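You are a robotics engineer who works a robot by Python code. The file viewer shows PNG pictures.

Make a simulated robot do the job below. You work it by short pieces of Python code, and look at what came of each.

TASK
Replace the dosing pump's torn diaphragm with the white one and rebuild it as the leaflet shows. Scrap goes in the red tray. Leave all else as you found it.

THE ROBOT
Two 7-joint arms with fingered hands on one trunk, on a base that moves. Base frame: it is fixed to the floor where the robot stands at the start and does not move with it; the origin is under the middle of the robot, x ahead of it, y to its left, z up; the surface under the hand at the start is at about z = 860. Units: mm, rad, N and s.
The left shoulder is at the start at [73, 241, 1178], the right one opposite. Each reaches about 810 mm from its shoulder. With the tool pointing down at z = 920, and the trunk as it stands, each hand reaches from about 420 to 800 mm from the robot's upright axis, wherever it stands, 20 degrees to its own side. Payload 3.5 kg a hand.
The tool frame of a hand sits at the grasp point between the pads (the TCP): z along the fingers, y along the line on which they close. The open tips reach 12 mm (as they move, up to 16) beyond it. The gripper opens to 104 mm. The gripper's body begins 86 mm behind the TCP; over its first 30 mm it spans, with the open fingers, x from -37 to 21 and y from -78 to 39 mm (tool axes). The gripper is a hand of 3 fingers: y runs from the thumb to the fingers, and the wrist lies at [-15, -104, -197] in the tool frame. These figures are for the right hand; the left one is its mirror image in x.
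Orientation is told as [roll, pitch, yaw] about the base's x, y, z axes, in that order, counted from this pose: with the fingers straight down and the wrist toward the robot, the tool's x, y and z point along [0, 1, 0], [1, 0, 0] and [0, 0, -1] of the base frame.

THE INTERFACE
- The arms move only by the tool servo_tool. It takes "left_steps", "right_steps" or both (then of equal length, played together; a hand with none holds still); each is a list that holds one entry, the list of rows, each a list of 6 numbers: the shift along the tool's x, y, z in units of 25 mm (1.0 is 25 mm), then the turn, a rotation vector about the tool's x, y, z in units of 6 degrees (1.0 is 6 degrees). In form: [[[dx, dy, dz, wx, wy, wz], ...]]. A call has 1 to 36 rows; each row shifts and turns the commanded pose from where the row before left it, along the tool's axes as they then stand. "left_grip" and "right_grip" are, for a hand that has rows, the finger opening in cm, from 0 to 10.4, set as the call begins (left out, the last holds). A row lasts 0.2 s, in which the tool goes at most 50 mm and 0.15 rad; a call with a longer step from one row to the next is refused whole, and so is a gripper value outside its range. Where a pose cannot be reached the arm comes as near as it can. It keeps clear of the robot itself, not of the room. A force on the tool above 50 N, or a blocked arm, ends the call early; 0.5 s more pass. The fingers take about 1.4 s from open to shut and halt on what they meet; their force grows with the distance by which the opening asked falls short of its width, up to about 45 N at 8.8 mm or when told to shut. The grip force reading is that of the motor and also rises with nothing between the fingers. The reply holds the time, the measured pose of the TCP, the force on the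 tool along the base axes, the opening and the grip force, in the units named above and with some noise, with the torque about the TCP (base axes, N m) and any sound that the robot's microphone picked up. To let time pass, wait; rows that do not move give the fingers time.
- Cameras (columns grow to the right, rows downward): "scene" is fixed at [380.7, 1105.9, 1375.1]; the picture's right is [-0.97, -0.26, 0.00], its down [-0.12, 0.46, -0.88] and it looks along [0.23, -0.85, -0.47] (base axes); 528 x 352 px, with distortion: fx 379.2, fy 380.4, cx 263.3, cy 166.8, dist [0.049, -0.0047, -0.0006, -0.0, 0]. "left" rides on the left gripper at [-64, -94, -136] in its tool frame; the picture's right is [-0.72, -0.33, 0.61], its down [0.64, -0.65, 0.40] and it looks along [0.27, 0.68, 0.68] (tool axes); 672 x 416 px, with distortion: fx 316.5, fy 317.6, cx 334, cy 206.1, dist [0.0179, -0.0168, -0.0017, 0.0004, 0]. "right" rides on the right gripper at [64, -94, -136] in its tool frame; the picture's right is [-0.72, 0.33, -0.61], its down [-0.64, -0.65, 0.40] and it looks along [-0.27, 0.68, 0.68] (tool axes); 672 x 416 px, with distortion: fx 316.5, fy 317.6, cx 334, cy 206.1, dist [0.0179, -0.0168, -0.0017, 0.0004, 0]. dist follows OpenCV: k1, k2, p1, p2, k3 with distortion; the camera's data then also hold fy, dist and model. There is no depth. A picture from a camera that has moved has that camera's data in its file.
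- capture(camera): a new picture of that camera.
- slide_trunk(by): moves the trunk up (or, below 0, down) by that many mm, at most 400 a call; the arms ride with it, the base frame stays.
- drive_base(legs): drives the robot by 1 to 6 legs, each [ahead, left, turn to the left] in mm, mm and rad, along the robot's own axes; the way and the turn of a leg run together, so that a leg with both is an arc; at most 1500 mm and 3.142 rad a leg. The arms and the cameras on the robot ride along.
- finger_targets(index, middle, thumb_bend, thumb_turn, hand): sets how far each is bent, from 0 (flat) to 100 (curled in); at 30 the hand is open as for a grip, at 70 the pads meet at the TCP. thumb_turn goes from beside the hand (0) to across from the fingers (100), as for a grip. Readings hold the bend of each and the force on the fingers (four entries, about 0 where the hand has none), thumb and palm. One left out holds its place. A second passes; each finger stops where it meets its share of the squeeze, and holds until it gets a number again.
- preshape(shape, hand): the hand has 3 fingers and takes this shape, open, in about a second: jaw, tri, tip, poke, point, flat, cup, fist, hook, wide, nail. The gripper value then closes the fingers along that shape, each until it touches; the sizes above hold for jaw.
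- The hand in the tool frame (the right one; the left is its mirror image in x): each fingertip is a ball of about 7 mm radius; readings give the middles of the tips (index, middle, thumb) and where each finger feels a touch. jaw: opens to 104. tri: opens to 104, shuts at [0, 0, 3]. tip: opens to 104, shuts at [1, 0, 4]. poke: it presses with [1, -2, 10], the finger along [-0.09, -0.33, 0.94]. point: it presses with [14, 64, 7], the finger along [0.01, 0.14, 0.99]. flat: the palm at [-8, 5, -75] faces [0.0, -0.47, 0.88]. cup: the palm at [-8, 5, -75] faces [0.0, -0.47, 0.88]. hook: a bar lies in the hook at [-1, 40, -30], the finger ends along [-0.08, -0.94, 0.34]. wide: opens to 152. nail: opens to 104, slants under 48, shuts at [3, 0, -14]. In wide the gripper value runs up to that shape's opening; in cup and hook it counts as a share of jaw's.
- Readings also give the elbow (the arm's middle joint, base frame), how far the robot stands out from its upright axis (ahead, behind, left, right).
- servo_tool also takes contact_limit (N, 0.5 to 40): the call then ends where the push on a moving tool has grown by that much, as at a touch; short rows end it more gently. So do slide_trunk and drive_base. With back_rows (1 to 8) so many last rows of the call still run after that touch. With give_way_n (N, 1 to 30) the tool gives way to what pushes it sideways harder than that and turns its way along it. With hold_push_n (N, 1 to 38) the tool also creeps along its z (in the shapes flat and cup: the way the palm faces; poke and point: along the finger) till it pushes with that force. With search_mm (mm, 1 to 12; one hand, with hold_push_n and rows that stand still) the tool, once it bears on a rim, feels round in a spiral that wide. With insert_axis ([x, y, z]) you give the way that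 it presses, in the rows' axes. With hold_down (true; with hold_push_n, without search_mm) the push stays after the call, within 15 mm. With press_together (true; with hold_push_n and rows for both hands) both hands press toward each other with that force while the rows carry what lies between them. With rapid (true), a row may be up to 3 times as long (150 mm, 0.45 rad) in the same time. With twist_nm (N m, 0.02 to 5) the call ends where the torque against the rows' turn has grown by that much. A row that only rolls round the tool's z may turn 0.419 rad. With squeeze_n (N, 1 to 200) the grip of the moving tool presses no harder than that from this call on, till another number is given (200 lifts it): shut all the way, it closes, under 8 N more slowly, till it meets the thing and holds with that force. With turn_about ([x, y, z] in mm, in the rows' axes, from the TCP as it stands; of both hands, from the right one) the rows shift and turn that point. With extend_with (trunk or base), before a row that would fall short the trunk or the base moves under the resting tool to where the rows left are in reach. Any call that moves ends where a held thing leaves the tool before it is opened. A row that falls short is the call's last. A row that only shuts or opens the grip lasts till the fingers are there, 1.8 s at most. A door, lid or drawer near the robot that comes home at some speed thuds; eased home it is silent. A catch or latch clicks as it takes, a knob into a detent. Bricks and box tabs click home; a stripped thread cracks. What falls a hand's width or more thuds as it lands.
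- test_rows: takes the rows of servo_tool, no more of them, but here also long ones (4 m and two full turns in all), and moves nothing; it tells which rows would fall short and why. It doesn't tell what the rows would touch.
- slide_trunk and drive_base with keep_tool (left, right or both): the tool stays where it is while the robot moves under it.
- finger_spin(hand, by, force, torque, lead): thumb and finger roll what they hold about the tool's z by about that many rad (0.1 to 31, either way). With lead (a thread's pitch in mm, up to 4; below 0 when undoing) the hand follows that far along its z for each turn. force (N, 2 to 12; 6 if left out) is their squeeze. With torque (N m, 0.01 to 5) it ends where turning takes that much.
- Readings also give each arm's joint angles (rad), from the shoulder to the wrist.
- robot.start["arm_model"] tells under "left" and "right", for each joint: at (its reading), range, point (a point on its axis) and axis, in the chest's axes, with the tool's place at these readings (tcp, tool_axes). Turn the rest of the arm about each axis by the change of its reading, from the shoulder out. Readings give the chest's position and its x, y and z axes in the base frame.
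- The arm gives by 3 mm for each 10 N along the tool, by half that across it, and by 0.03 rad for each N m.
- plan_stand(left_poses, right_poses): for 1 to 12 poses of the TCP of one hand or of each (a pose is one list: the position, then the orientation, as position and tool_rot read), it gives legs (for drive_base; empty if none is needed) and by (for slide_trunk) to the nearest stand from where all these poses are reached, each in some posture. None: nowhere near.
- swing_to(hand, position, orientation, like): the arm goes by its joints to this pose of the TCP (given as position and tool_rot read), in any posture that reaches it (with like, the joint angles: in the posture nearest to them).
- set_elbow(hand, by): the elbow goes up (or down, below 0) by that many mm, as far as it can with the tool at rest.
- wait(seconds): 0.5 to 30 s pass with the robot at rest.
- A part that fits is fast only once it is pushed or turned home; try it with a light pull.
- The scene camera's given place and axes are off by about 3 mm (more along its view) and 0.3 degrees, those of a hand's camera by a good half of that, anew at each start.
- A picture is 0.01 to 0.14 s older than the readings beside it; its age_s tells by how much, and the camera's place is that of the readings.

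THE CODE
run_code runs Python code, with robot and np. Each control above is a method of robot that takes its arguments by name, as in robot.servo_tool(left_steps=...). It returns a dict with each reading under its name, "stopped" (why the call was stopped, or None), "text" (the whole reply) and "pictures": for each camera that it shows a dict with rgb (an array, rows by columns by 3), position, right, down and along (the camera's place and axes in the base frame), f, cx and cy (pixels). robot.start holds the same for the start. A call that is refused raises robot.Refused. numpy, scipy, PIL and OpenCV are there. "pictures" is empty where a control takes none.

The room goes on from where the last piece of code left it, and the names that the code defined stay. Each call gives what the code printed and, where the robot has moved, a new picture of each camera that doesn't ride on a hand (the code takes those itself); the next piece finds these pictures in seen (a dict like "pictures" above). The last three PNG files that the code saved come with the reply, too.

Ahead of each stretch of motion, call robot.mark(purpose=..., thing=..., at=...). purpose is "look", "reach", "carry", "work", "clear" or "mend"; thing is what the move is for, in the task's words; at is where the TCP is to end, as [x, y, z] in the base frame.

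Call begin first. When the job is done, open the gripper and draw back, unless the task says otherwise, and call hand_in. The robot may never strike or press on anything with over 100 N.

Request:
begin()

```text
The code runs in /workdir/runs/start0.
t: 0.0
left_position: [341.1, 394.3, 1057.2]
left_tool_rot: [0.0, 0.0, -0.001]
left_wrist_force: [0.2, 0.2, 0.2]
left_ft_torque: [0.02, -0.01, -0.01]
left_finger_gap: 103.8
left_finger_force: 0.0
left_shape: jaw
left_bend: [30.0, 30.0, 30.0, 97.0]
left_finger forces: [0.0, 0.0, 0.0, 0.0, 0.1, 0.0]
left_fingertips: [[-5.5, 57.5, 3.6], [11.0, 58.7, 3.9], [0.4, -58.5, 2.1]]
left_joint angles: [-0.147, 1.129, 0.932, 2.468, 1.368, -1.735, 0.524]
left_elbow: [58.6, 519.9, 1069.8]
right_position: [472.5, 6.6, 1209.5]
right_tool_rot: [-0.001, 0.001, -0.002]
right_wrist_force: [-0.7, 0.6, 0.2]
right_ft_torque: [-0.01, 0.01, 0.02]
right_finger_gap: 103.5
right_finger_force: 0.1
right_shape: jaw
right_bend: [30.0, 30.0, 30.0, 97.0]
right_finger forces: [0.0, 0.0, 0.0, 0.0, 0.0, 0.1]
right_fingertips: [[7.0, 58.0, 3.2], [-10.5, 59.8, 3.4], [0.7, -58.7, 2.7]]
right_joint angles: [1.97, 0.115, -1.072, 1.632, 1.166, -2.011, 1.325]
right_elbow: [361.6, -248.1, 1267.7]
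trunk travel left (down, up): [-275.0, 479.0]
robot x, y, heading: [1.0, -2.2, 0.001]
stands out: [549.0, 240.0, 595.0, 314.0]
chest position: [52.9, 0.2, 1181.1]
chest axes: [[0.989, 0.0, -0.1482], [0.0, 1.0, 0.0], [0.1482, 0.0, 0.989]]
at 0 s; pictures: scene
```

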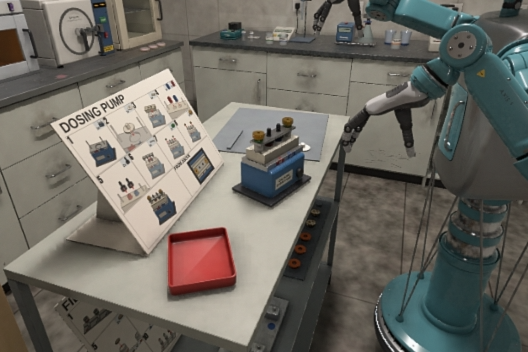

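```python
import numpy as np, cv2, os
from PIL import Image
print(robot.start.keys())
def save(p,name,s=2):
    im=Image.fromarray(p['rgb']); im=im.resize((im.width*s,im.height*s),Image.LANCZOS); im.save(name)
P={}
for c in ['scene','left','right']:
    r=robot.capture(camera=c)
    P[c]=r['pictures'][c]
    print({k:v for k,v in P[c].items() if k!='rgb'})
    save(P[c],c+'.png',3 if c=='scene' else 2)
print(robot.start['arm_model'])
print(r['text'])
```

```text
dict_keys(['stopped', 'text', 't', 'left_position', 'left_tool_rot', 'left_wrist_force', 'left_ft_torque', 'left_finger_gap', 'left_finger_force', 'left_shape', 'left_bend', 'left_finger forces', 'left_fingertips', 'left_joint angles', 'left_elbow', 'right_position', 'right_tool_rot', 'right_wrist_force', 'right_ft_torque', 'right_finger_gap', 'right_finger_force', 'right_shape', 'right_bend', 'right_finger forces', 'right_fingertips', 'right_joint angles', 'right_elbow', 'trunk travel left (down, up)', 'robot x, y, heading', 'stands out', 'chest position', 'chest axes', 'pictures', 'arm_model'])
{'position': array([ 380.7, 1105.9, 1375.1]), 'right': array([-0.9659, -0.259 ,  0.    ]), 'down': array([-0.1226,  0.4574, -0.8807]), 'along': array([ 0.2281, -0.8507, -0.4736]), 'f': 379.2, 'cx': 263.3, 'cy': 166.8, 'fy': 380.4, 'dist': array([ 0.049 , -0.0047, -0.0006, -0.    ,  0.    ]), 'model': 'radial', 'age_s': 0.042}
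{'position': array([ 246.2,  329.7, 1192.2]), 'right': array([-0.327 , -0.7191, -0.6132]), 'down': array([-0.6534,  0.6408, -0.4031]), 'along': array([ 0.6828,  0.2688, -0.6793]), 'f': 316.5, 'cx': 334.0, 'cy': 206.1, 'fy': 317.6, 'dist': array([ 0.0179, -0.0168, -0.0017,  0.0004,  0.    ]), 'model': 'radial', 'age_s': 0.048}
{'position': array([ 377.9,   71.7, 1342.9]), 'right': array([ 0.3272, -0.7192,  0.613 ]), 'down': array([-0.6516, -0.6415, -0.4049]), 'along': array([ 0.6844, -0.267 , -0.6785]), 'f': 316.5, 'cx': 334.0, 'cy': 206.1, 'fy': 317.6, 'dist': array([ 0.0179, -0.0168, -0.0017,  0.0004,  0.    ]), 'model': 'radial', 'age_s': 0.036}
{'left': {'at': [-0.14573, 1.1301, 0.93201, 2.46824, 1.36816, -1.73486, 0.5236], 'range': [[-1.15192, 2.96706], [-0.40143, 2.56563], [-2.56563, 2.56563], [0.03491, 2.51327], [-2.86234, 2.86234], [-2.00713, 2.00713], [-3.00197, 3.00197]], 'point': [[20.0, 173.5, 0.0], [20.0, 240.5, 0.0], [14.4, 322.4, -38.2], [21.3, 523.1, -109.1], [78.7, 503.1, -38.0], [170.0, 409.7, 99.0], [209.3, 409.7, 60.5]], 'axis': [[0.0, -1.0, 0.0], [0.9894, 0.0, -0.1452], [0.062, -0.9044, 0.4221], [0.716, -0.2543, -0.6501], [-0.4821, 0.4934, -0.724], [-0.3504, -0.866, -0.3568], [-0.7135, 0.0, 0.7006]], 'slides': [False, False, False, False, False, False, False], 'tcp': [302.5, 394.6, -80.6], 'tool_axes': [[0.0001, 1.0, 0.0], [0.989, -0.0001, 0.1482], [0.1482, 0.0, -0.989]]}, 'right': {'at': [1.97048, 0.11554, -1.07233, 1.63241, 1.16571, -2.00992, 1.32418], 'range': [[-1.15192, 2.96706], [-0.40143, 2.56563], [-2.56563, 2.56563], [0.03491, 2.51327], [-2.86234, 2.86234], [-2.00713, 2.00713], [-3.00197, 3.00197]], 'point': [[20.0, -173.5, 0.0], [20.0, -240.5, 0.0], [102.8, -251.0, 35.0], [293.3, -250.2, 130.4], [306.1, -173.8, 182.9], [277.9, -7.6, 269.0],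 [317.2, -7.6, 230.5]], 'axis': [[0.0, -1.0, 0.0], [0.3892, 0.0, -0.9212], [0.915, -0.1153, 0.3866], [-0.3926, -0.4749, 0.7876], [-0.1489, 0.8779, 0.4551], [0.6794, -0.2436, 0.6922], [0.7136, -0.0001, -0.7005]], 'slides': [False, False, False, False, False, False, False], 'tcp': [410.5, 7.4, 89.4], 'tool_axes': [[-0.0003, 1.0, -0.0005], [0.9889, 0.0004, 0.1484], [0.1484, -0.0005, -0.9889]]}}
taken
at 0 s; pictures: scene.png, left.png, right.png
```

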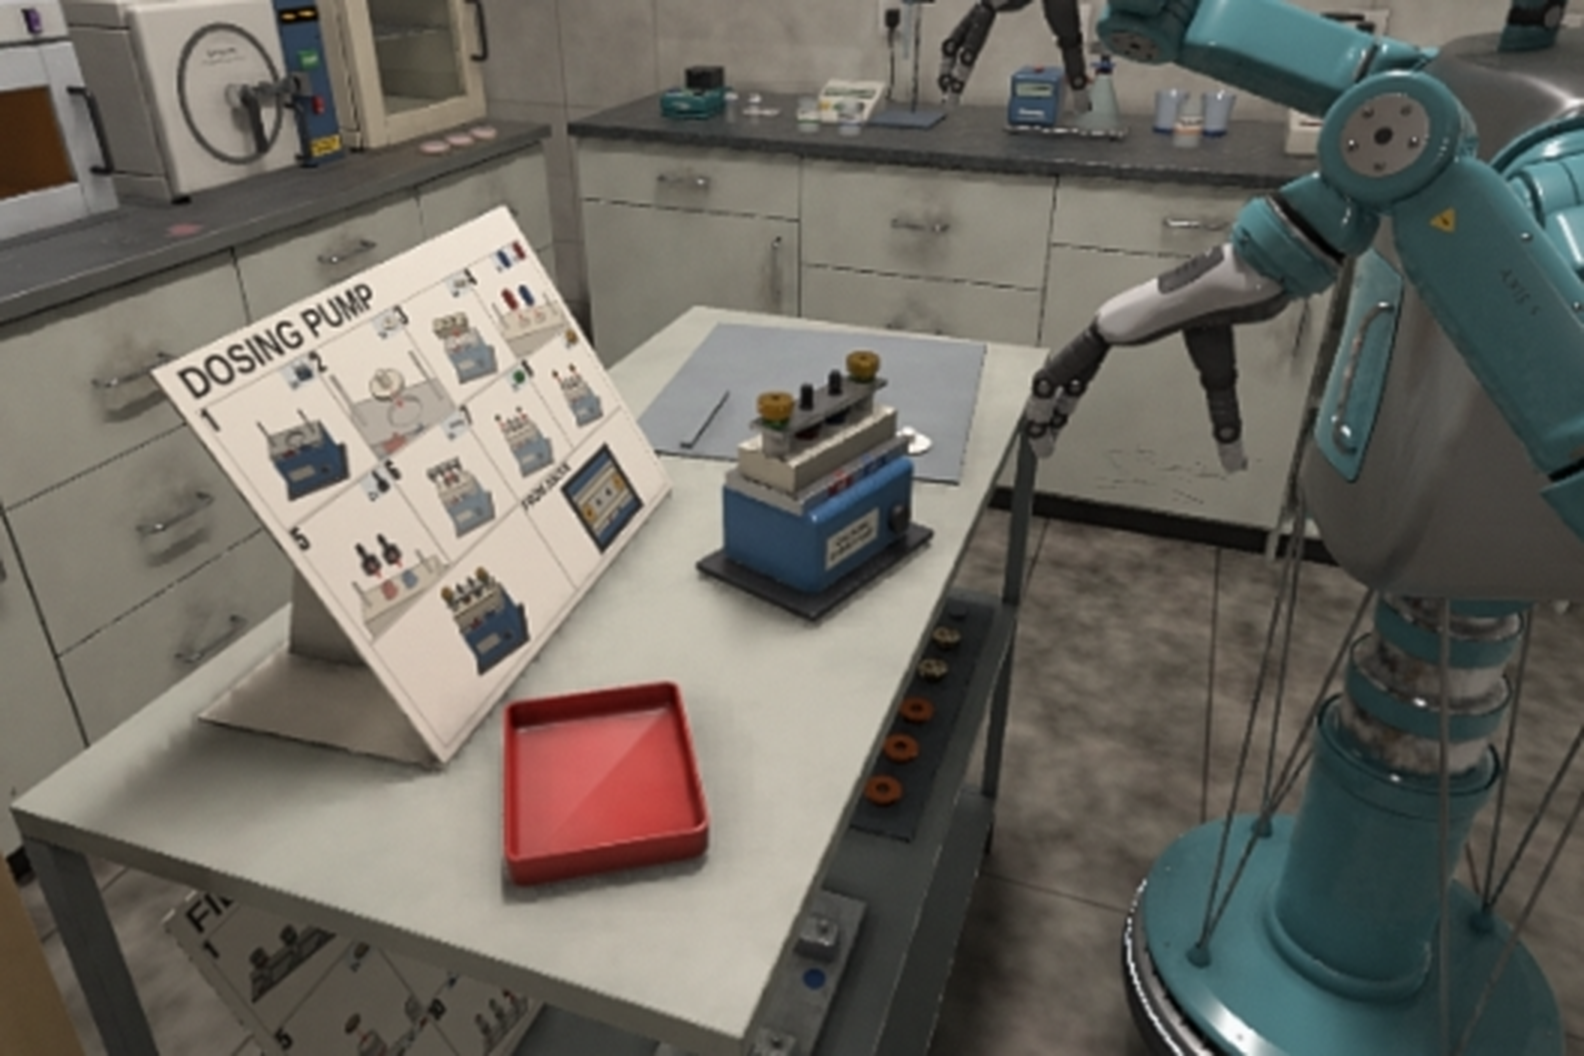

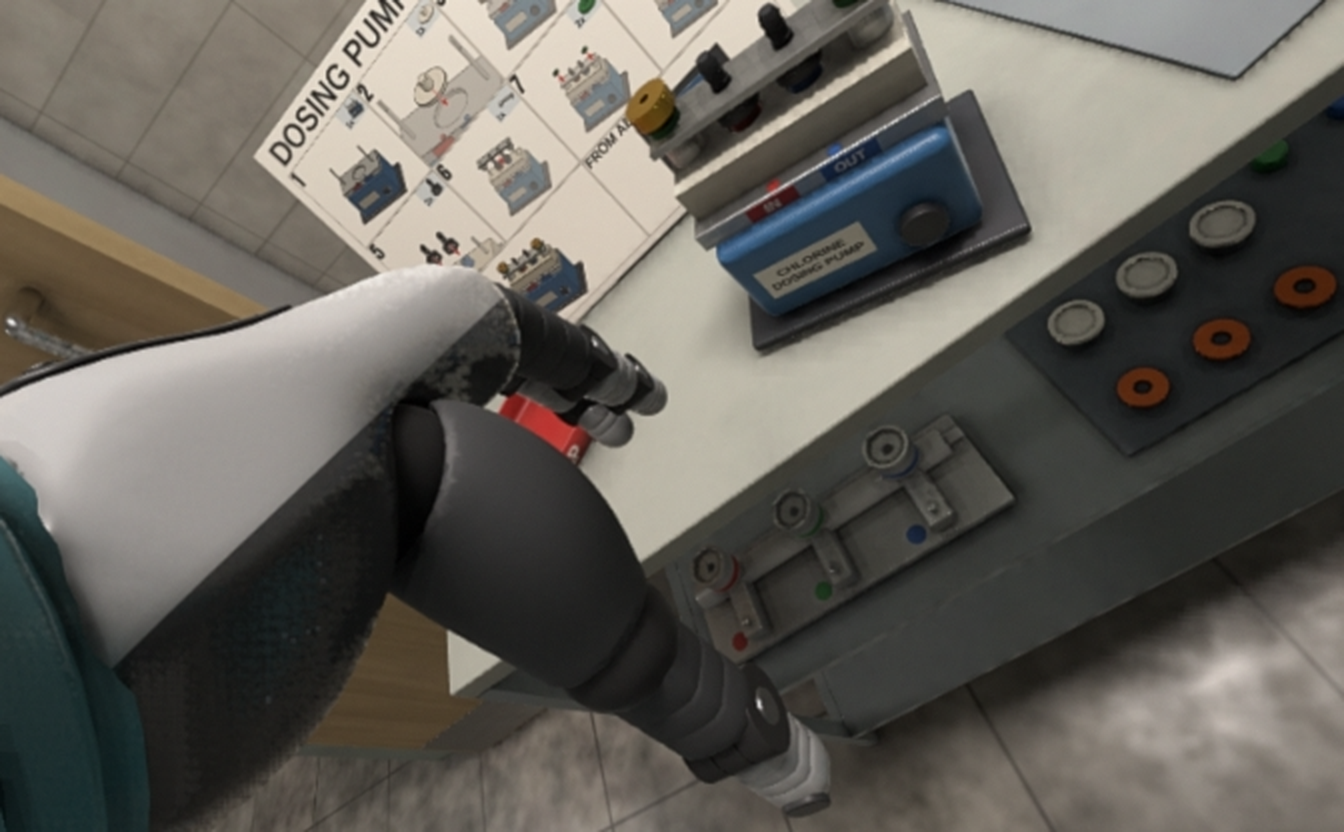

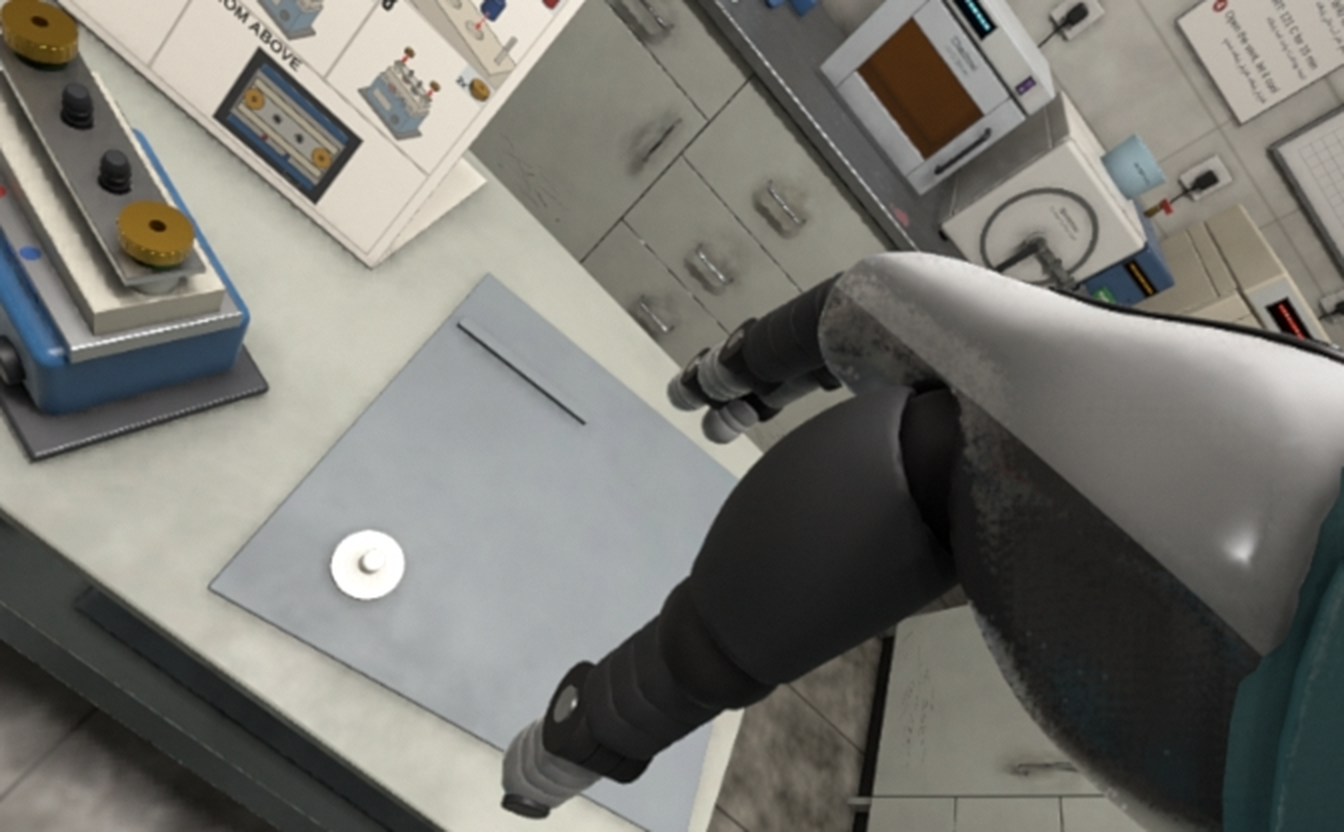

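```python
from scipy.spatial.transform import Rotation as Rot
def avg(c,n=8):
    ims=[]
    for i in range(n):
        p=robot.capture(camera=c)['pictures'][c]; ims.append(p['rgb'].astype(np.float32))
    p=dict(p); p['f32']=np.mean(ims,0); p['rgb']=np.clip(p['f32']+.5,0,255).astype(np.uint8); return p
def Kd(p): return np.array([[p['f'],0,p['cx']],[0,p['fy'],p['cy']],[0,0,1.]]), np.array(p['dist'],float)
def RC(p): return np.array([p['right'],p['down'],p['along']])
def ray(p,u,v):
    K,d=Kd(p); x=cv2.undistortPoints(np.array([[[u,v]]],float),K,d)[0,0]
    r=RC(p).T@np.array([x[0],x[1],1.]); return r/np.linalg.norm(r)
def atz(p,u,v,z):
    r=ray(p,u,v); o=np.array(p['position']); return o+r*(z-o[2])/r[2]
def proj(p,X):
    X=np.atleast_2d(np.array(X,float)); K,d=Kd(p); Xc=(X-p['position'])@RC(p).T
    x=Xc[:,0]/Xc[:,2]; y=Xc[:,1]/Xc[:,2]; r2=x*x+y*y
    k=1+d[0]*r2+d[1]*r2**2+d[4]*r2**3
    xd=x*k+2*d[2]*x*y+d[3]*(r2+2*x*x); yd=y*k+d[2]*(r2+2*y*y)+2*d[3]*x*y
    return np.c_[K[0,0]*xd+K[0,2],K[1,1]*yd+K[1,2]]
def tri(obs):
    A=np.zeros((3,3)); b=np.zeros(3)
    for p,u,v in obs:
        r=ray(p,u,v); M=np.eye(3)-np.outer(r,r); A+=M; b+=M@p['position']
    X=np.linalg.solve(A,b)
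    return X,[np.round(proj(p,X)[0]-[u,v],1) for p,u,v in obs]
def crop(p,u0,v0,u1,v1,s,name,grid=True,gain=1.0,gamma=1.0,marks=None):
    src=p.get('f32',p['rgb']).astype(np.float32)
    W=int((u1-u0)*s);H=int((v1-v0)*s)
    M=np.array([[1/s,0,u0],[0,1/s,v0]],float)
    im=cv2.warpAffine(src,M,(W,H),flags=cv2.INTER_CUBIC|cv2.WARP_INVERSE_MAP)
    im=np.clip(255*(np.clip(im*gain,0,255)/255)**gamma,0,255).astype(np.uint8).copy()
    if grid:
        st=10 if (u1-u0)<200 else 20 if (u1-u0)<400 else 50
        for u in range(int(np.ceil(u0/st)*st),int(u1),st):
            x=int((u-u0)*s); cv2.line(im,(x,0),(x,8),(255,255,0),1); cv2.putText(im,str(u),(x-10,20),0,0.38,(255,0,255),1)
        for v in range(int(np.ceil(v0/st)*st),int(v1),st):
            y=int((v-v0)*s); cv2.line(im,(0,y),(8,y),(255,255,0),1); cv2.putText(im,str(v),(10,y+4),0,0.38,(255,0,255),1)
    if marks is not None:
        for q in marks: cv2.circle(im,(int(round((q[0]-u0)*s)),int(round((q[1]-v0)*s))),2,(0,255,0),-1)
    Image.fromarray(im).save(name); return im
def planeview(p,O,ex,ey,w,h,s,name=None):
    xs,ys=np.meshgrid(np.arange(int(w*s))/s,np.arange(int(h*s))/s)
    X=np.array(O)+xs.reshape(-1,1)*np.array(ex)+ys.reshape(-1,1)*np.array(ey)
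    uv=proj(p,X).astype(np.float32)
    im=cv2.remap(p.get('f32',p['rgb']).astype(np.float32),uv[:,0].reshape(xs.shape),uv[:,1].reshape(xs.shape),cv2.INTER_CUBIC)
    im=np.clip(im,0,255).astype(np.uint8)
    if name: Image.fromarray(im).save(name)
    return im
S0=avg('scene',12);L0=avg('left',12);R0=avg('right',12)
print(robot.capture(camera='scene')['t'])
TL,e=tri([(S0,152/3-.33,370/3-.33),(L0,254/2-.25,156/2-.25)]);print(TL,e)
BR,e=tri([(S0,670/3-.33,492/3-.33),(R0,372/2-.25,267/2-.25)]);print(BR,e)
BL=atz(S0,443/3-.33,762/3-.33,BR[2]);print(BL)
print('nutL',tri([(S0,776/3-.33,400/3-.33),(L0,650/2,98/2),(R0,38/2,27/2)]))
print('nutR',tri([(S0,863/3-.33,358/3-.33),(R0,157/2,226/2)]))
print('dia',tri([(S0,912/3-.33,440/3-.33),(R0,368/2,565/2)]))
print('mat',tri([(S0,961/3-.33,480/3-.33),(R0,209/2,587/2),(L0,1236/2,77/2)]))
ex=(BR-BL);w=np.linalg.norm(ex);ex/=w;ey=BL-TL;ey-=ex*(ey@ex);h=np.linalg.norm(ey);ey/=h
print(w,h,ex,ey)
for p,n in [(S0,'a'),(L0,'b'),(R0,'c')]: planeview(p,TL-10*ex-10*ey,ex,ey,w+20,h+20,3,n+'.png')
```

```text
Traceback (most recent call last):
  File "code2", line 51, in <module>
    print(robot.capture(camera='scene')['t'])
          ~~~~~~~~~~~~~~~~~~~~~~~~~~~~~^^^^^
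KeyError: 't'
at 0 s; pictures: none, as the robot has not moved
```

```python
TL,e=tri([(S0,152/3-.33,370/3-.33),(L0,254/2-.25,156/2-.25)]);print(TL,e)
BR,e=tri([(S0,670/3-.33,492/3-.33),(R0,372/2-.25,267/2-.25)]);print(BR,e)
BL=atz(S0,443/3-.33,762/3-.33,BR[2]);print(BL)
print('nutL',tri([(S0,776/3-.33,400/3-.33),(L0,650/2,98/2),(R0,38/2,27/2)]))
print('nutR',tri([(S0,863/3-.33,358/3-.33),(R0,157/2,226/2)]))
print('dia',tri([(S0,912/3-.33,440/3-.33),(R0,368/2,565/2)]))
print('mat',tri([(S0,961/3-.33,480/3-.33),(R0,209/2,587/2),(L0,1236/2,77/2)]))
ex=(BR-BL);w=np.linalg.norm(ex);ex/=w;ey=BL-TL;ey-=ex*(ey@ex);h=np.linalg.norm(ey);ey/=h
print(w,h,ex,ey)
for p,n in [(S0,'a'),(L0,'b'),(R0,'c')]: planeview(p,TL-10*ex-10*ey,ex,ey,w+20,h+20,3,n+'.png')
LEAF=(TL,ex,ey,w,h)
```

```text
[ 897.93632659  600.04220754 1125.79933771] [array([0. , 0.1]), array([-0.1, -0.1])]
[750.33413167 190.16274017 860.53116758] [array([-0.8, -0.7]), array([-1.2,  1.3])]
[757.91942586 595.33708669 860.53116758]
nutL (array([ 602.88856543,  322.647948  , 1028.41999916]), [array([-0.1, -0.8]), array([-1. ,  1.8]), array([1.1, 2.3])])
nutR (array([ 557.50578339,  219.78801172, 1028.29048812]), [array([-0.8, -0.5]), array([-2.1,  1.7])])
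dia (array([539.90279122,  35.89162126, 870.93025658]), [array([-0.9, -0.4]), array([-1.6,  1.8])])
mat (array([480.01923359, 101.65698059, 865.28526271]), [array([-1. , -0.5]), array([-1.5,  1.1]), array([1.2, 1. ])])
405.24534268406967 299.9006762429947 [-0.01871778 -0.99982481  0.        ] [-0.46642039  0.00873189 -0.88452008]
at 0 s; pictures: a.png, b.png, c.png
```

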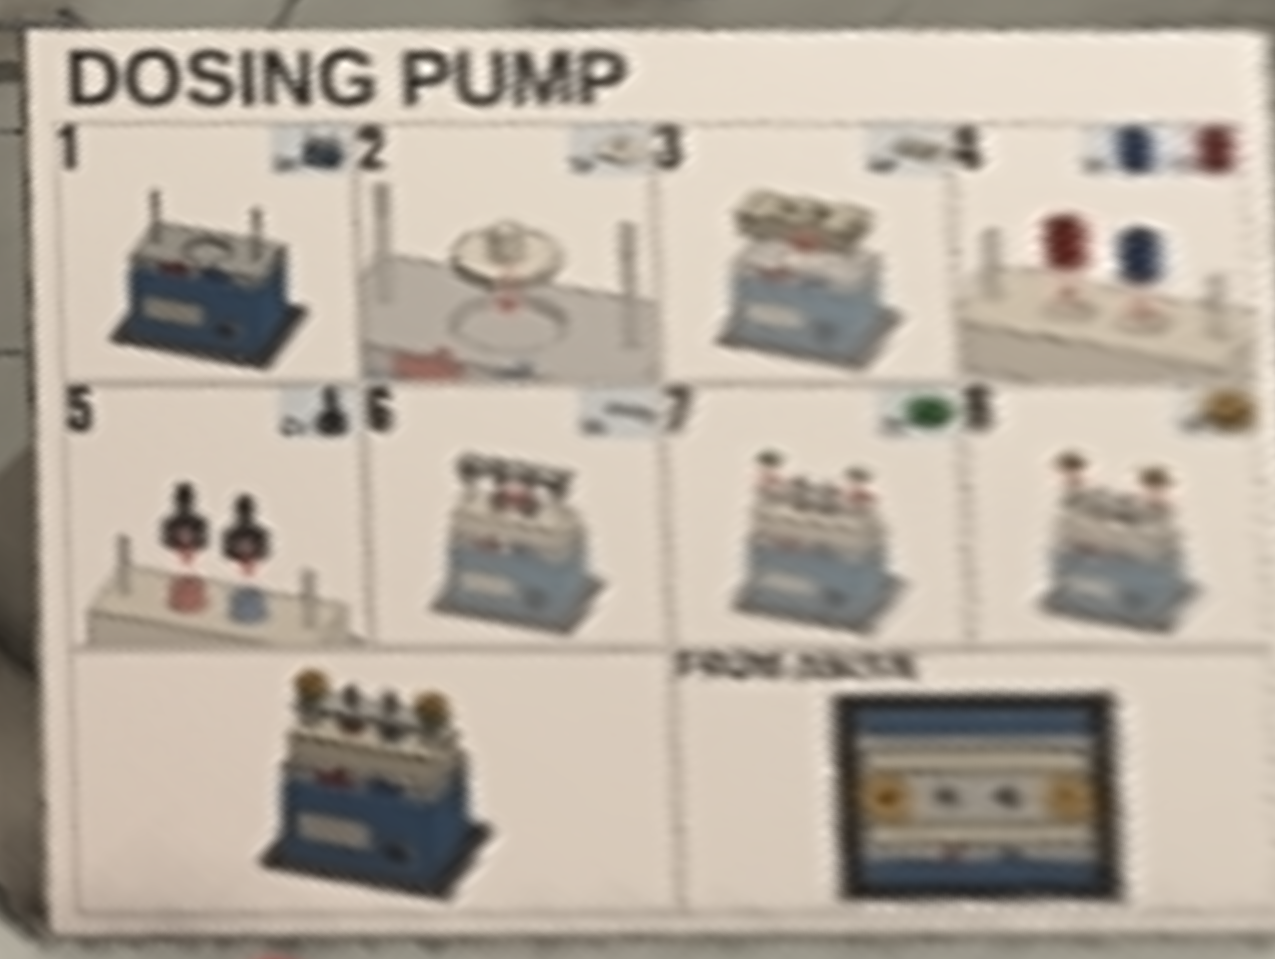

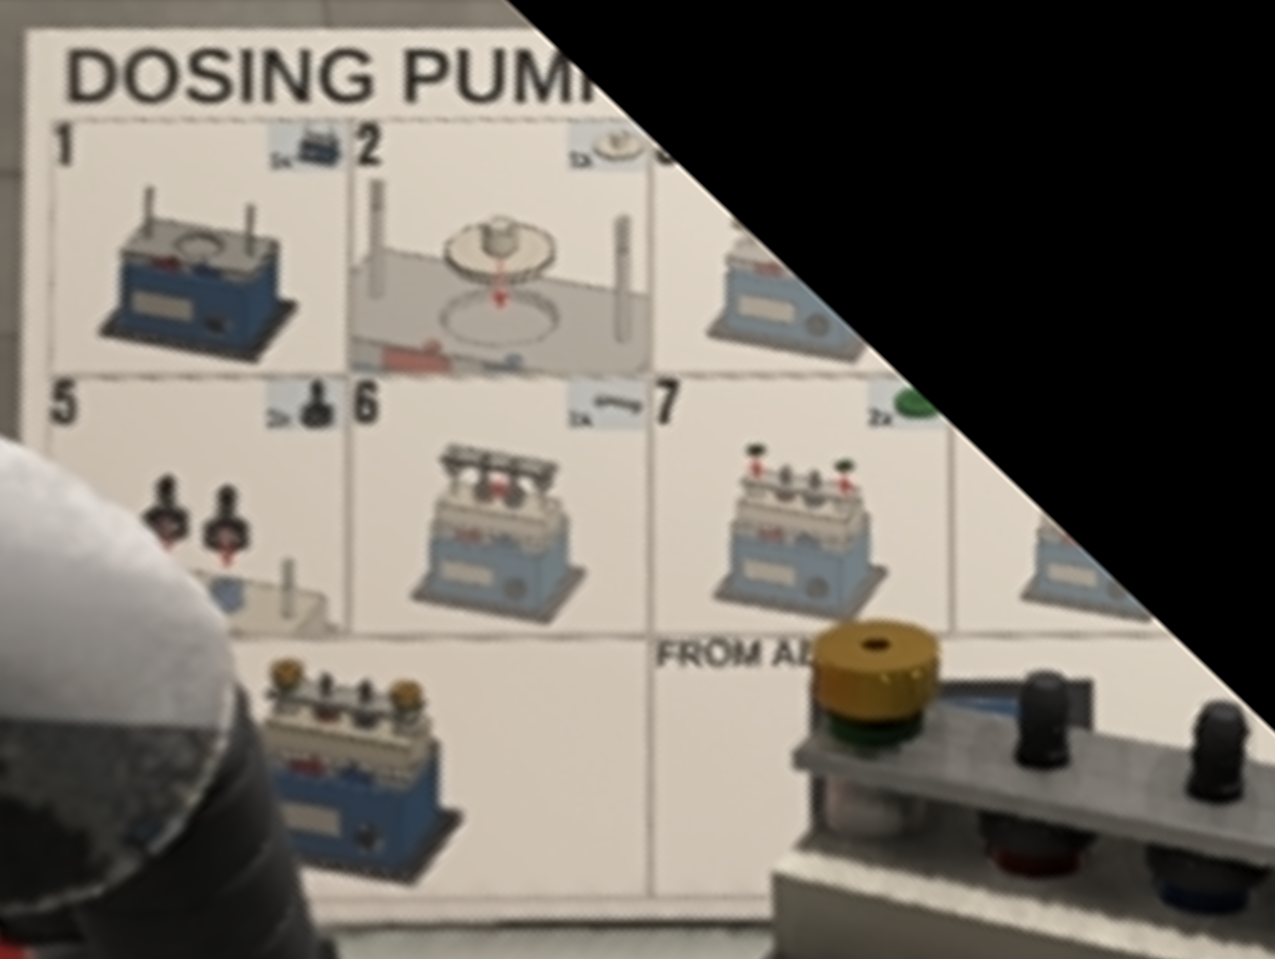

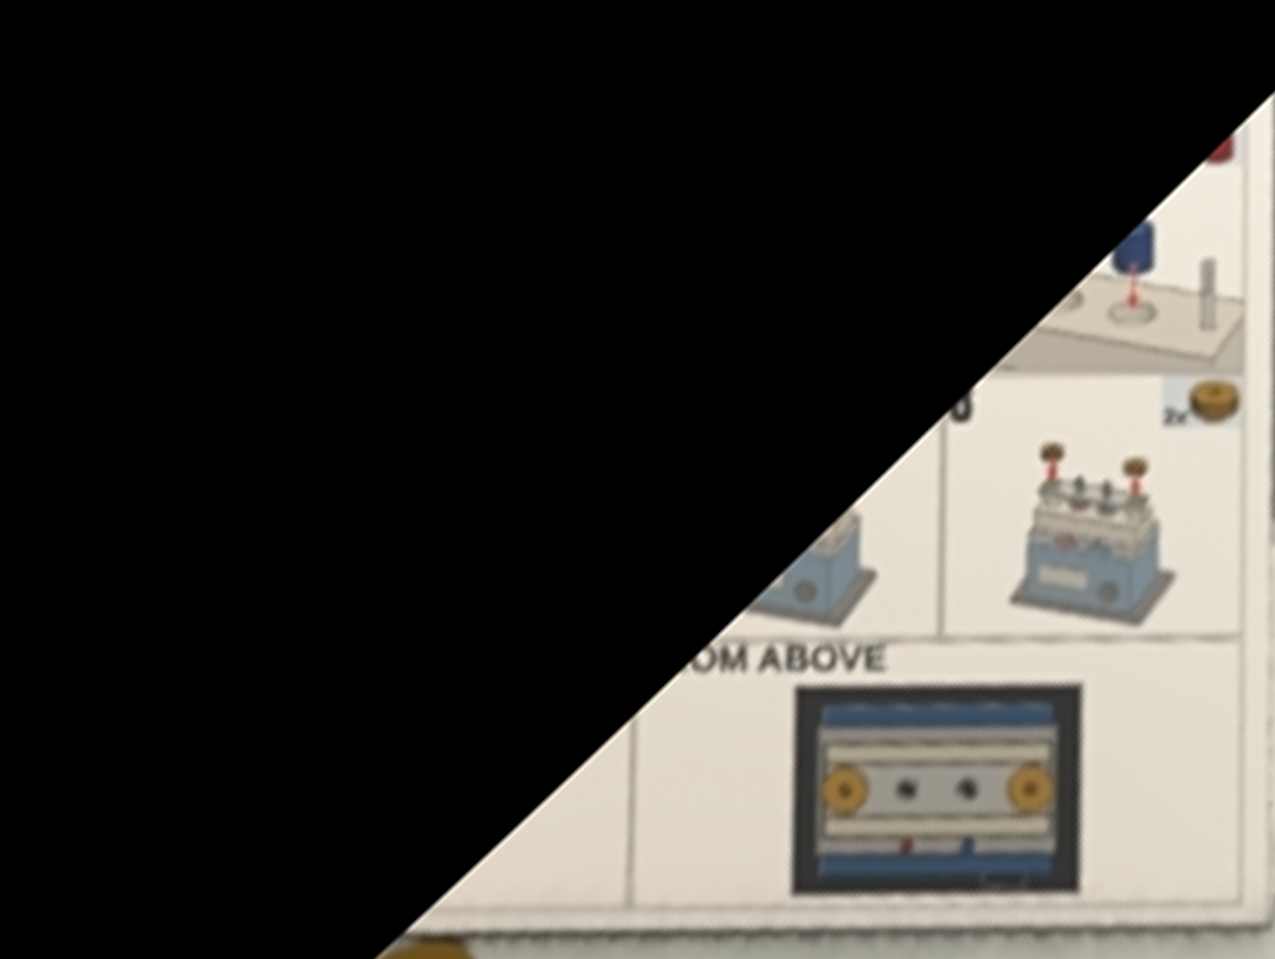

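```python
crop(S0,220,105,325,215,9,'a.png',gamma=0.8)
crop(L0,300,0,530,180,6,'b.png',gamma=0.75)
crop(R0,0,0,150,240,5,'c.png',gamma=0.8)
```

```text
at 0 s; pictures: a.png, b.png, c.png
```

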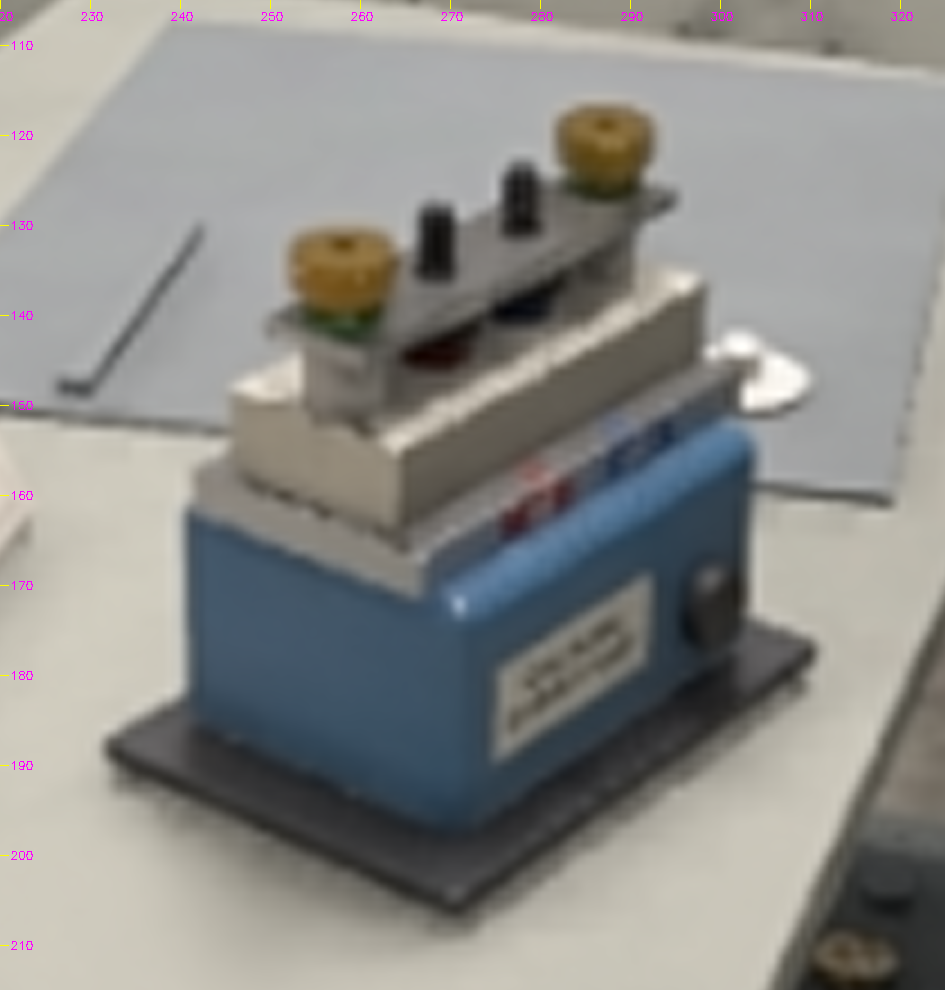

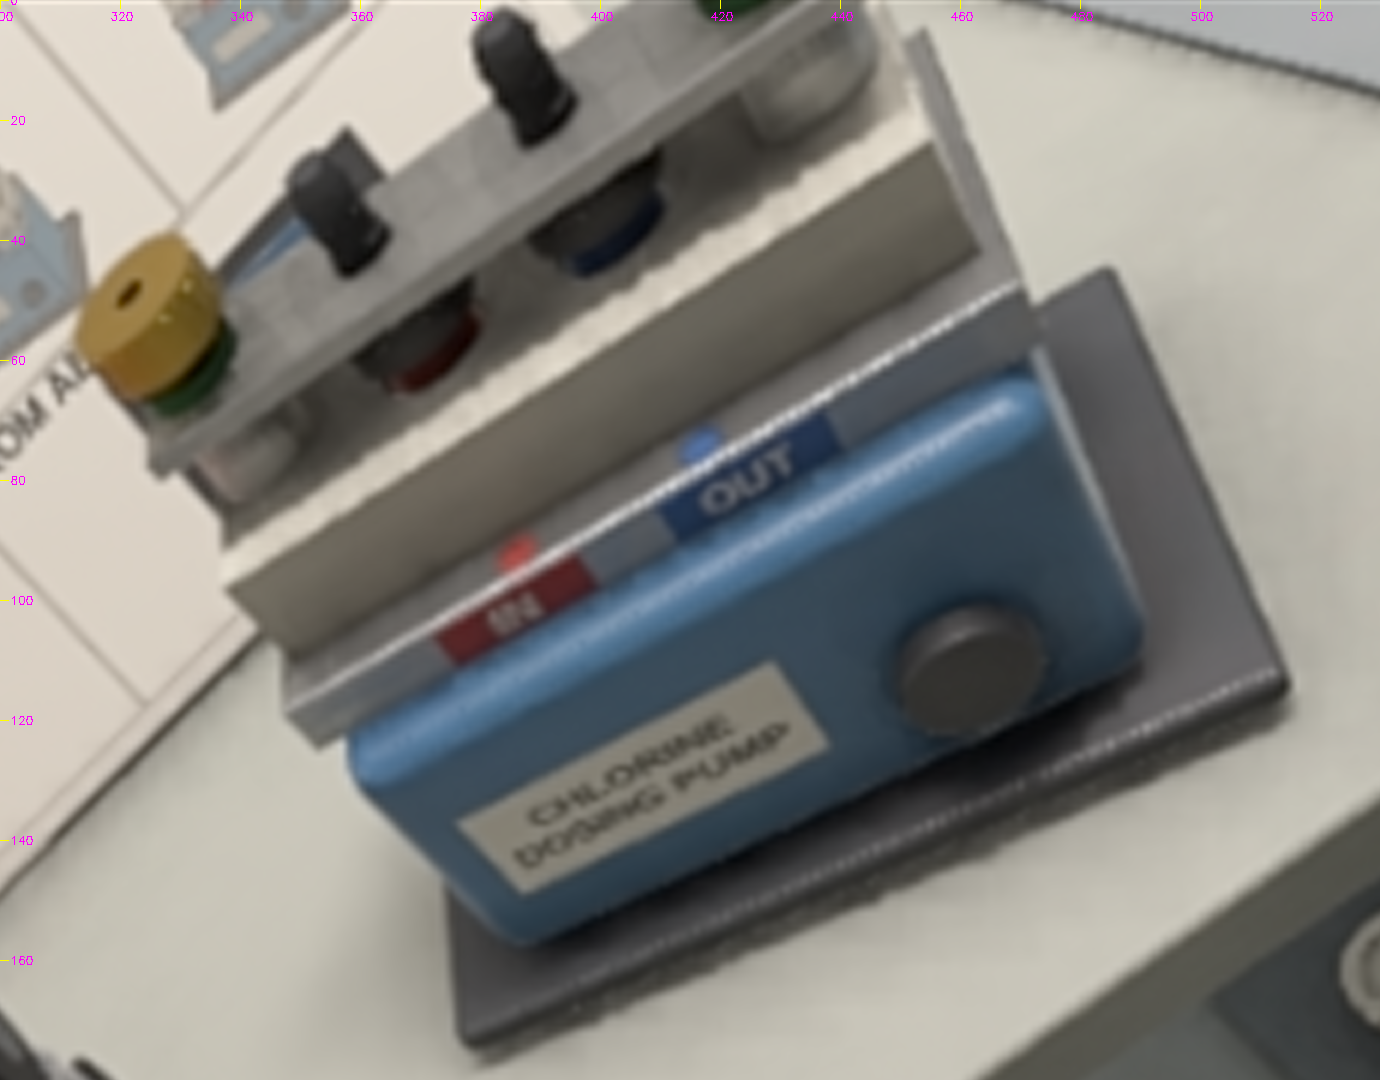

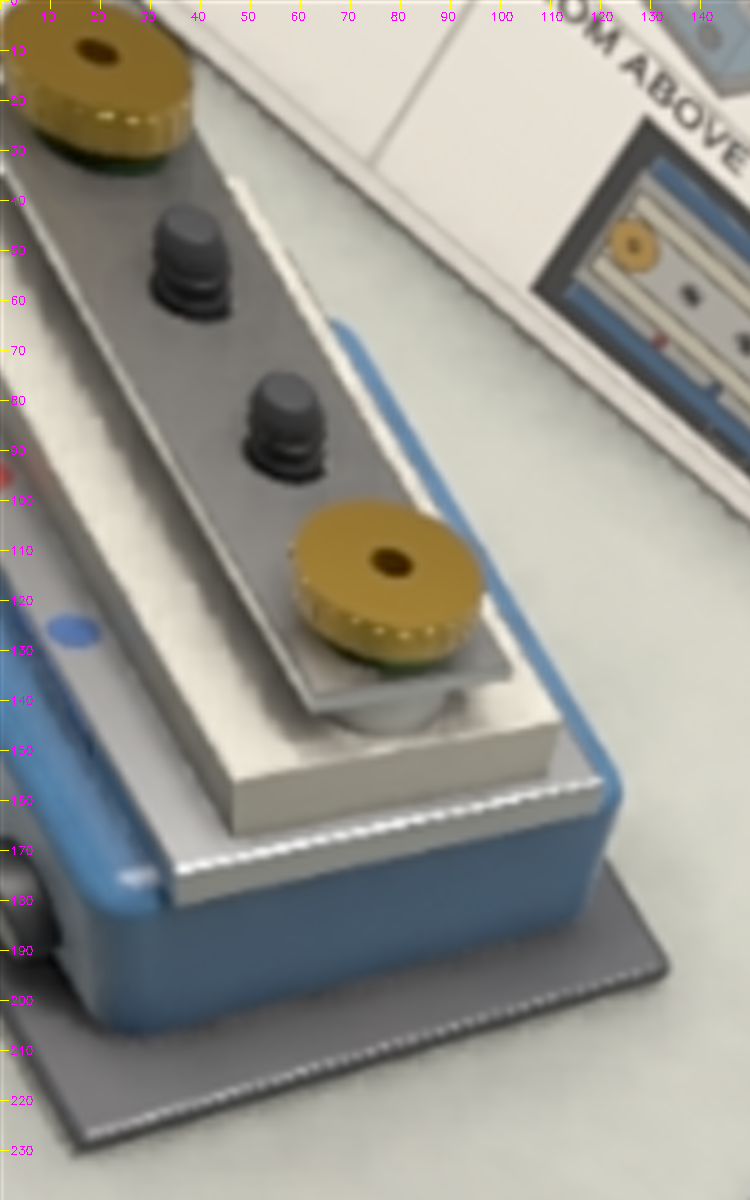

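```python
def s_(x,y): return (S0,220+x/9,105+y/9)
def l_(x,y): return (L0,300+x/6,y/6)
def r_(x,y): return (R0,x/5,y/5)
pts={'nutL':[s_(343,246),l_(128,294),r_(97,51)],'nutR':[s_(606,126),r_(392,562)],
'nozL':[s_(437,208),l_(309,163),r_(187,224)],'nozR':[s_(521,167),l_(497,19),r_(285,391)],
'hFL':[s_(399,455),l_(225,588)],'hFR':[s_(704,281),l_(931,141),r_(232,781)],
'hbFL':[s_(399,529),l_(283,662)],'hbFR':[l_(981,250),r_(234,836)],
'red':[s_(537,473),l_(517,553)],'blue':[s_(615,428),l_(701,444),r_(73,632)],
'dFR':[l_(1020,284),r_(176,872)],
'pFL':[s_(457,898),l_(463,1037)],'pFR':[s_(815,646),l_(1286,672),r_(80,1140)],'pBR':[l_(1110,268),r_(668,964)],
'matc':[(S0,220+893/9,105+499/9),(R0,209/2-.25,587/2-.25),(L0,1236/2-.25,77/2-.25)]}
for k,o in pts.items():
    X,e=tri(o); print(k,X.round(1),e)
crop(R0,150,240,220,310,12,'a.png',gamma=2.0)
crop(R0,215,140,315,230,10,'b.png',gamma=1)
```

```text
nutL [ 603.7  324.6 1030.9] [array([-0.5, -0.9]), array([-0.2,  1.3]), array([-0.3,  1.7])]
nutR [ 557.6  220.1 1028.5] [array([-0.8, -0.5]), array([-2.2,  1.9])]
nozL [ 587.7  288.7 1029.4] [array([-0.4, -1.1]), array([-0.6,  2.3]), array([0.3, 2.2])]
nozR [ 572.9  254.2 1029.2] [array([-0.4, -1.1]), array([-0.6,  2.6]), array([0.1, 2. ])]
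hFL [582.8 346.7 984.4] [array([-0.4, -0.9]), array([0.9, 1.8])]
hFR [526.7 219.1 985. ] [array([-0.3, -0.7]), array([-0.1,  2. ]), array([-0. ,  0.8])]
hbFL [582.2 348.3 963.5] [array([-0.4, -0.7]), array([0.7, 1.4])]
hbFR [526.6 218.6 964.4] [array([-0.7, -0.1]), array([-0. ,  0.7])]
red [556.2 302.2 960.9] [array([-0.4, -0.8]), array([0.8, 1.9])]
blue [542.  268.5 960.7] [array([-0.5, -1. ]), array([0. , 2.4]), array([0.1, 1.1])]
dFR [515.2 219.6 962.6] [array([-0.3, -0.1]), array([-0. ,  0.3])]
pFL [559.  376.3 870.8] [array([-0.4, -0.6]), array([0.5, 1.1])]
pFR [488.3 216.9 870.6] [array([-0.2, -0.8]), array([-0.9,  2.7]), array([1.2, 0.8])]
pBR [602.7 166.3 874.3] [array([-0.7, -0.1]), array([-0. ,  0.6])]
matc [481.4 101.6 863.2] [array([-0.7, -0.8]), array([-0.5,  0.8]), array([0.4, 2.3])]
at 0 s; pictures: a.png, b.png
```

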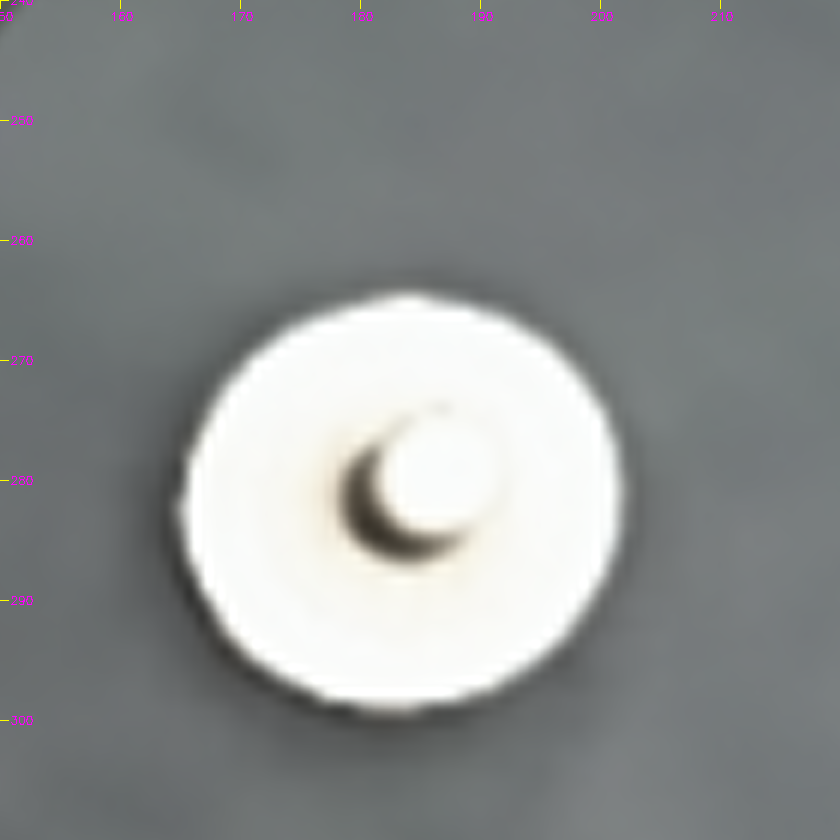

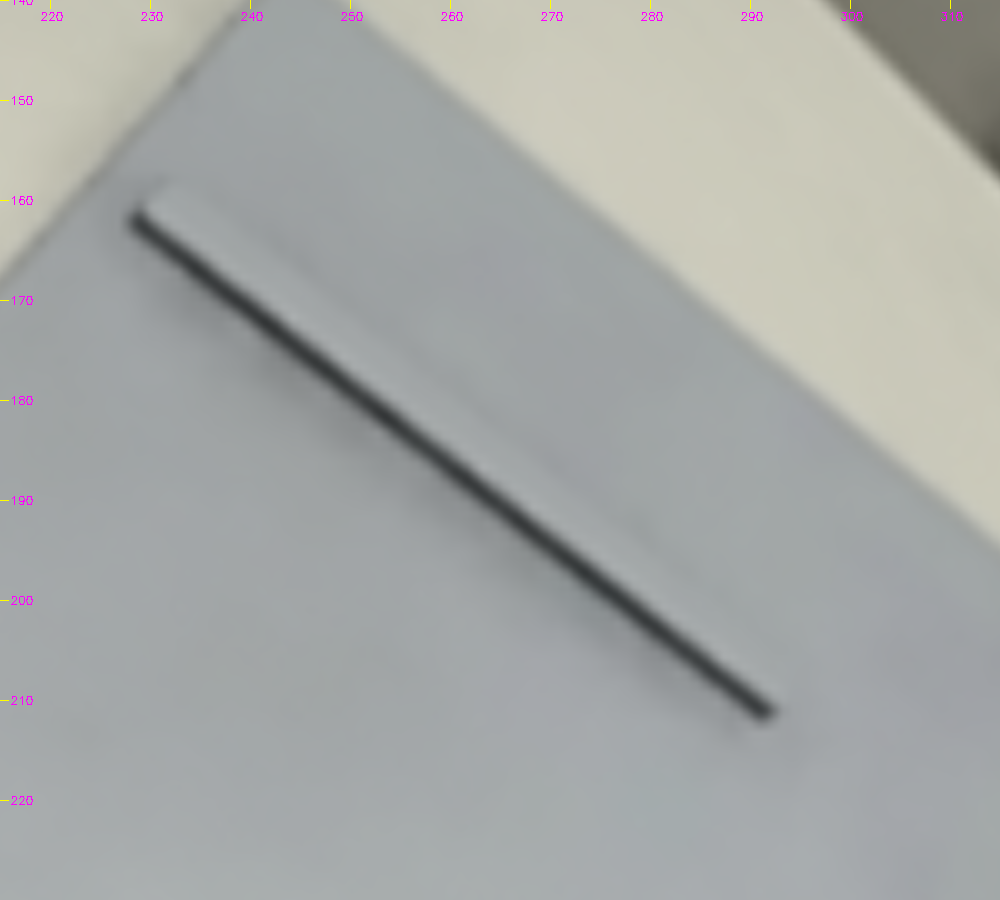

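```python
RB=np.array([[0,1,0],[1,0,0],[0,0,-1.]]).T
def Rof(rpy): return Rot.from_euler('xyz',rpy).as_matrix()@RB
ST={'r':robot.start}
def pose(h,r=None):
    r=r or ST['r']; return np.array(r[h+'_position'],float),Rof(r[h+'_tool_rot'])
def bez_path(pts,rad=40):
    pts=[np.array(p,float) for p in pts]; out=[pts[0]]
    for i in range(1,len(pts)-1):
        a,b,c=pts[i-1],pts[i],pts[i+1]
        la=np.linalg.norm(b-a); lc=np.linalg.norm(c-b)
        rr=rad[i-1] if hasattr(rad,'__len__') else rad
        ra=min(rr,la*(0.95 if i==1 else .5)); rc=min(rr,lc*(0.95 if i==len(pts)-2 else .5))
        p0=b+(a-b)/max(la,1e-9)*ra; p2=b+(c-b)/max(lc,1e-9)*rc
        for t in np.linspace(0,1,20): out.append((1-t)**2*p0+2*t*(1-t)*b+t*t*p2)
    out.append(pts[-1]); return np.array(out)
def plan(p0,Rs,wps,Re=None,n=None,vmax=36,rad=40,rspan=(0,1)):
    path=bez_path([p0]+list(wps),rad); s=np.r_[0,np.cumsum(np.linalg.norm(np.diff(path,axis=0),axis=1))]
    Re=Rs if Re is None else Re
    rv=Rot.from_matrix(Rs.T@Re).as_rotvec()
    if n is None: n=int(max(2,np.ceil(s[-1]*1.5/vmax),np.ceil(np.linalg.norm(rv)*1.5/0.13/(rspan[1]-rspan[0]))))
    n=min(n,36)
    t=np.arange(1,n+1)/n; f=3*t*t-2*t**3
    rows=[];p=np.array(p0,float);R=Rs
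    for fi in f:
        q=np.array([np.interp(fi*s[-1],s,path[:,k]) for k in range(3)]) if s[-1]>1e-6 else p
        g=np.clip((fi-rspan[0])/(rspan[1]-rspan[0]),0,1)
        Rn=Rs@Rot.from_rotvec(rv*g).as_matrix()
        rows.append(list(R.T@(q-p)/25)+list(Rot.from_matrix(R.T@Rn).as_rotvec()/np.radians(6)))
        p=q;R=Rn
    return [[float(x) for x in r] for r in rows]
def show(r,h='left',full=False):
    ST['r']=r
    if full: print(r['text']); return r
    print('t',r.get('t'),'stopped:',r['stopped'],'| pos',r[h+'_position'],'rot',r[h+'_tool_rot'],'F',r[h+'_wrist_force'],'T',r[h+'_ft_torque'],'gap',r[h+'_finger_gap'],'gf',r[h+'_finger_force'],'ff',r[h+'_finger forces'])
    known=('t:','left_','right_','trunk travel','robot x','stands out','chest ')
    for ln in r['text'].split('\n'):
        if not ln.startswith(known) or 'touch' in ln or 'mean' in ln: print('   >',ln)
    return r
YAW=np.radians(-23.7); RW=Rof([0,0,YAW])
for nm,(u,v) in {'matBL':(245,137),'strip1':(229,161),'strip2':(292,211),'matFR':(345,418)}.items(): print(nm,atz(R0,u,v,862).round())
for nm,(u,v) in {'matBR':(716/3,324/3),'matFR':(987/3,344/3)}.items(): print(nm,atz(S0,u,v,862).round())
for (u,v) in [(503,706),(678,683),(708,823),(508,858)]: print('tray',atz(S0,u/3,v/3,888).round())
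print('tray bottom',atz(S0,516/3,885/3,860).round(),atz(S0,705/3,853/3,860).round())
print('dia',atz(R0,150+402/12,240+501/12,866),np.linalg.norm(atz(R0,150+182/12,240+510/12,866)-atz(R0,150+622/12,240+490/12,866)))
pl,Rl=pose('left');pr,Rr=pose('right')
def one(p0,R0_,p1,R1): return [float(x) for x in list(R0_.T@(np.array(p1)-p0)/25)+list(Rot.from_matrix(R0_.T@R1).as_rotvec()/np.radians(6))]
seq=[(603.6,324.5,1075),(603.6,324.5,1020),(603.6,324.5,1075),(620,60,1000),(620,60,870),(680,60,870),(680,60,950),(600,-40,950),(600,-40,870),(540,36,870),(580,272,1100),(580,272,965),(580,272,1080),(590,600,900)]
rows=[];p,R=pl,Rl
for q in seq: rows.append(one(p,R,q,RW)); p,R=np.array(q,float),RW
rr=plan(pr,Rr,[(450,-230,1100)],Rof([0,0,1.2]))
print(robot.test_rows(right_steps=[rr])['text'])
print(robot.test_rows(left_steps=[rows])['text'])
```

```text
matBL [841. 118. 862.]
strip1 [768. 108. 862.]
strip2 [774. -42. 862.]
matFR [ 514. -301.  862.]
matBR [ 851. -268.  862.]
matFR [ 494. -286.  862.]
tray [727. 563. 888.]
tray [621. 509. 888.]
tray [558. 631. 888.]
tray [659. 686. 888.]
tray bottom [661. 680. 860.] [562. 628. 860.]
dia [545.2789166   36.56630396 866.        ] 48.34821253664846
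every row is in reach
right fingertips at the last pose, as now bent (base frame): [[466.0, -173.0, 1096.0], [482.0, -178.0, 1095.0], [429.0, -284.0, 1097.0]]
left hand would fall short: row 14 (row 14: the arm is stretched; short by 27.0 mm and 0.0 rad; the last pose is in reach with the trunk moved by -50.0 mm; with extend_with the robot looks for a place from which the rows are in reach)
left fingertips at the last pose, as now bent (base frame): [[640.0, 572.0, 896.0], [648.0, 587.0, 895.0], [535.0, 624.0, 897.0]]
at 0 s; pictures: scene
```

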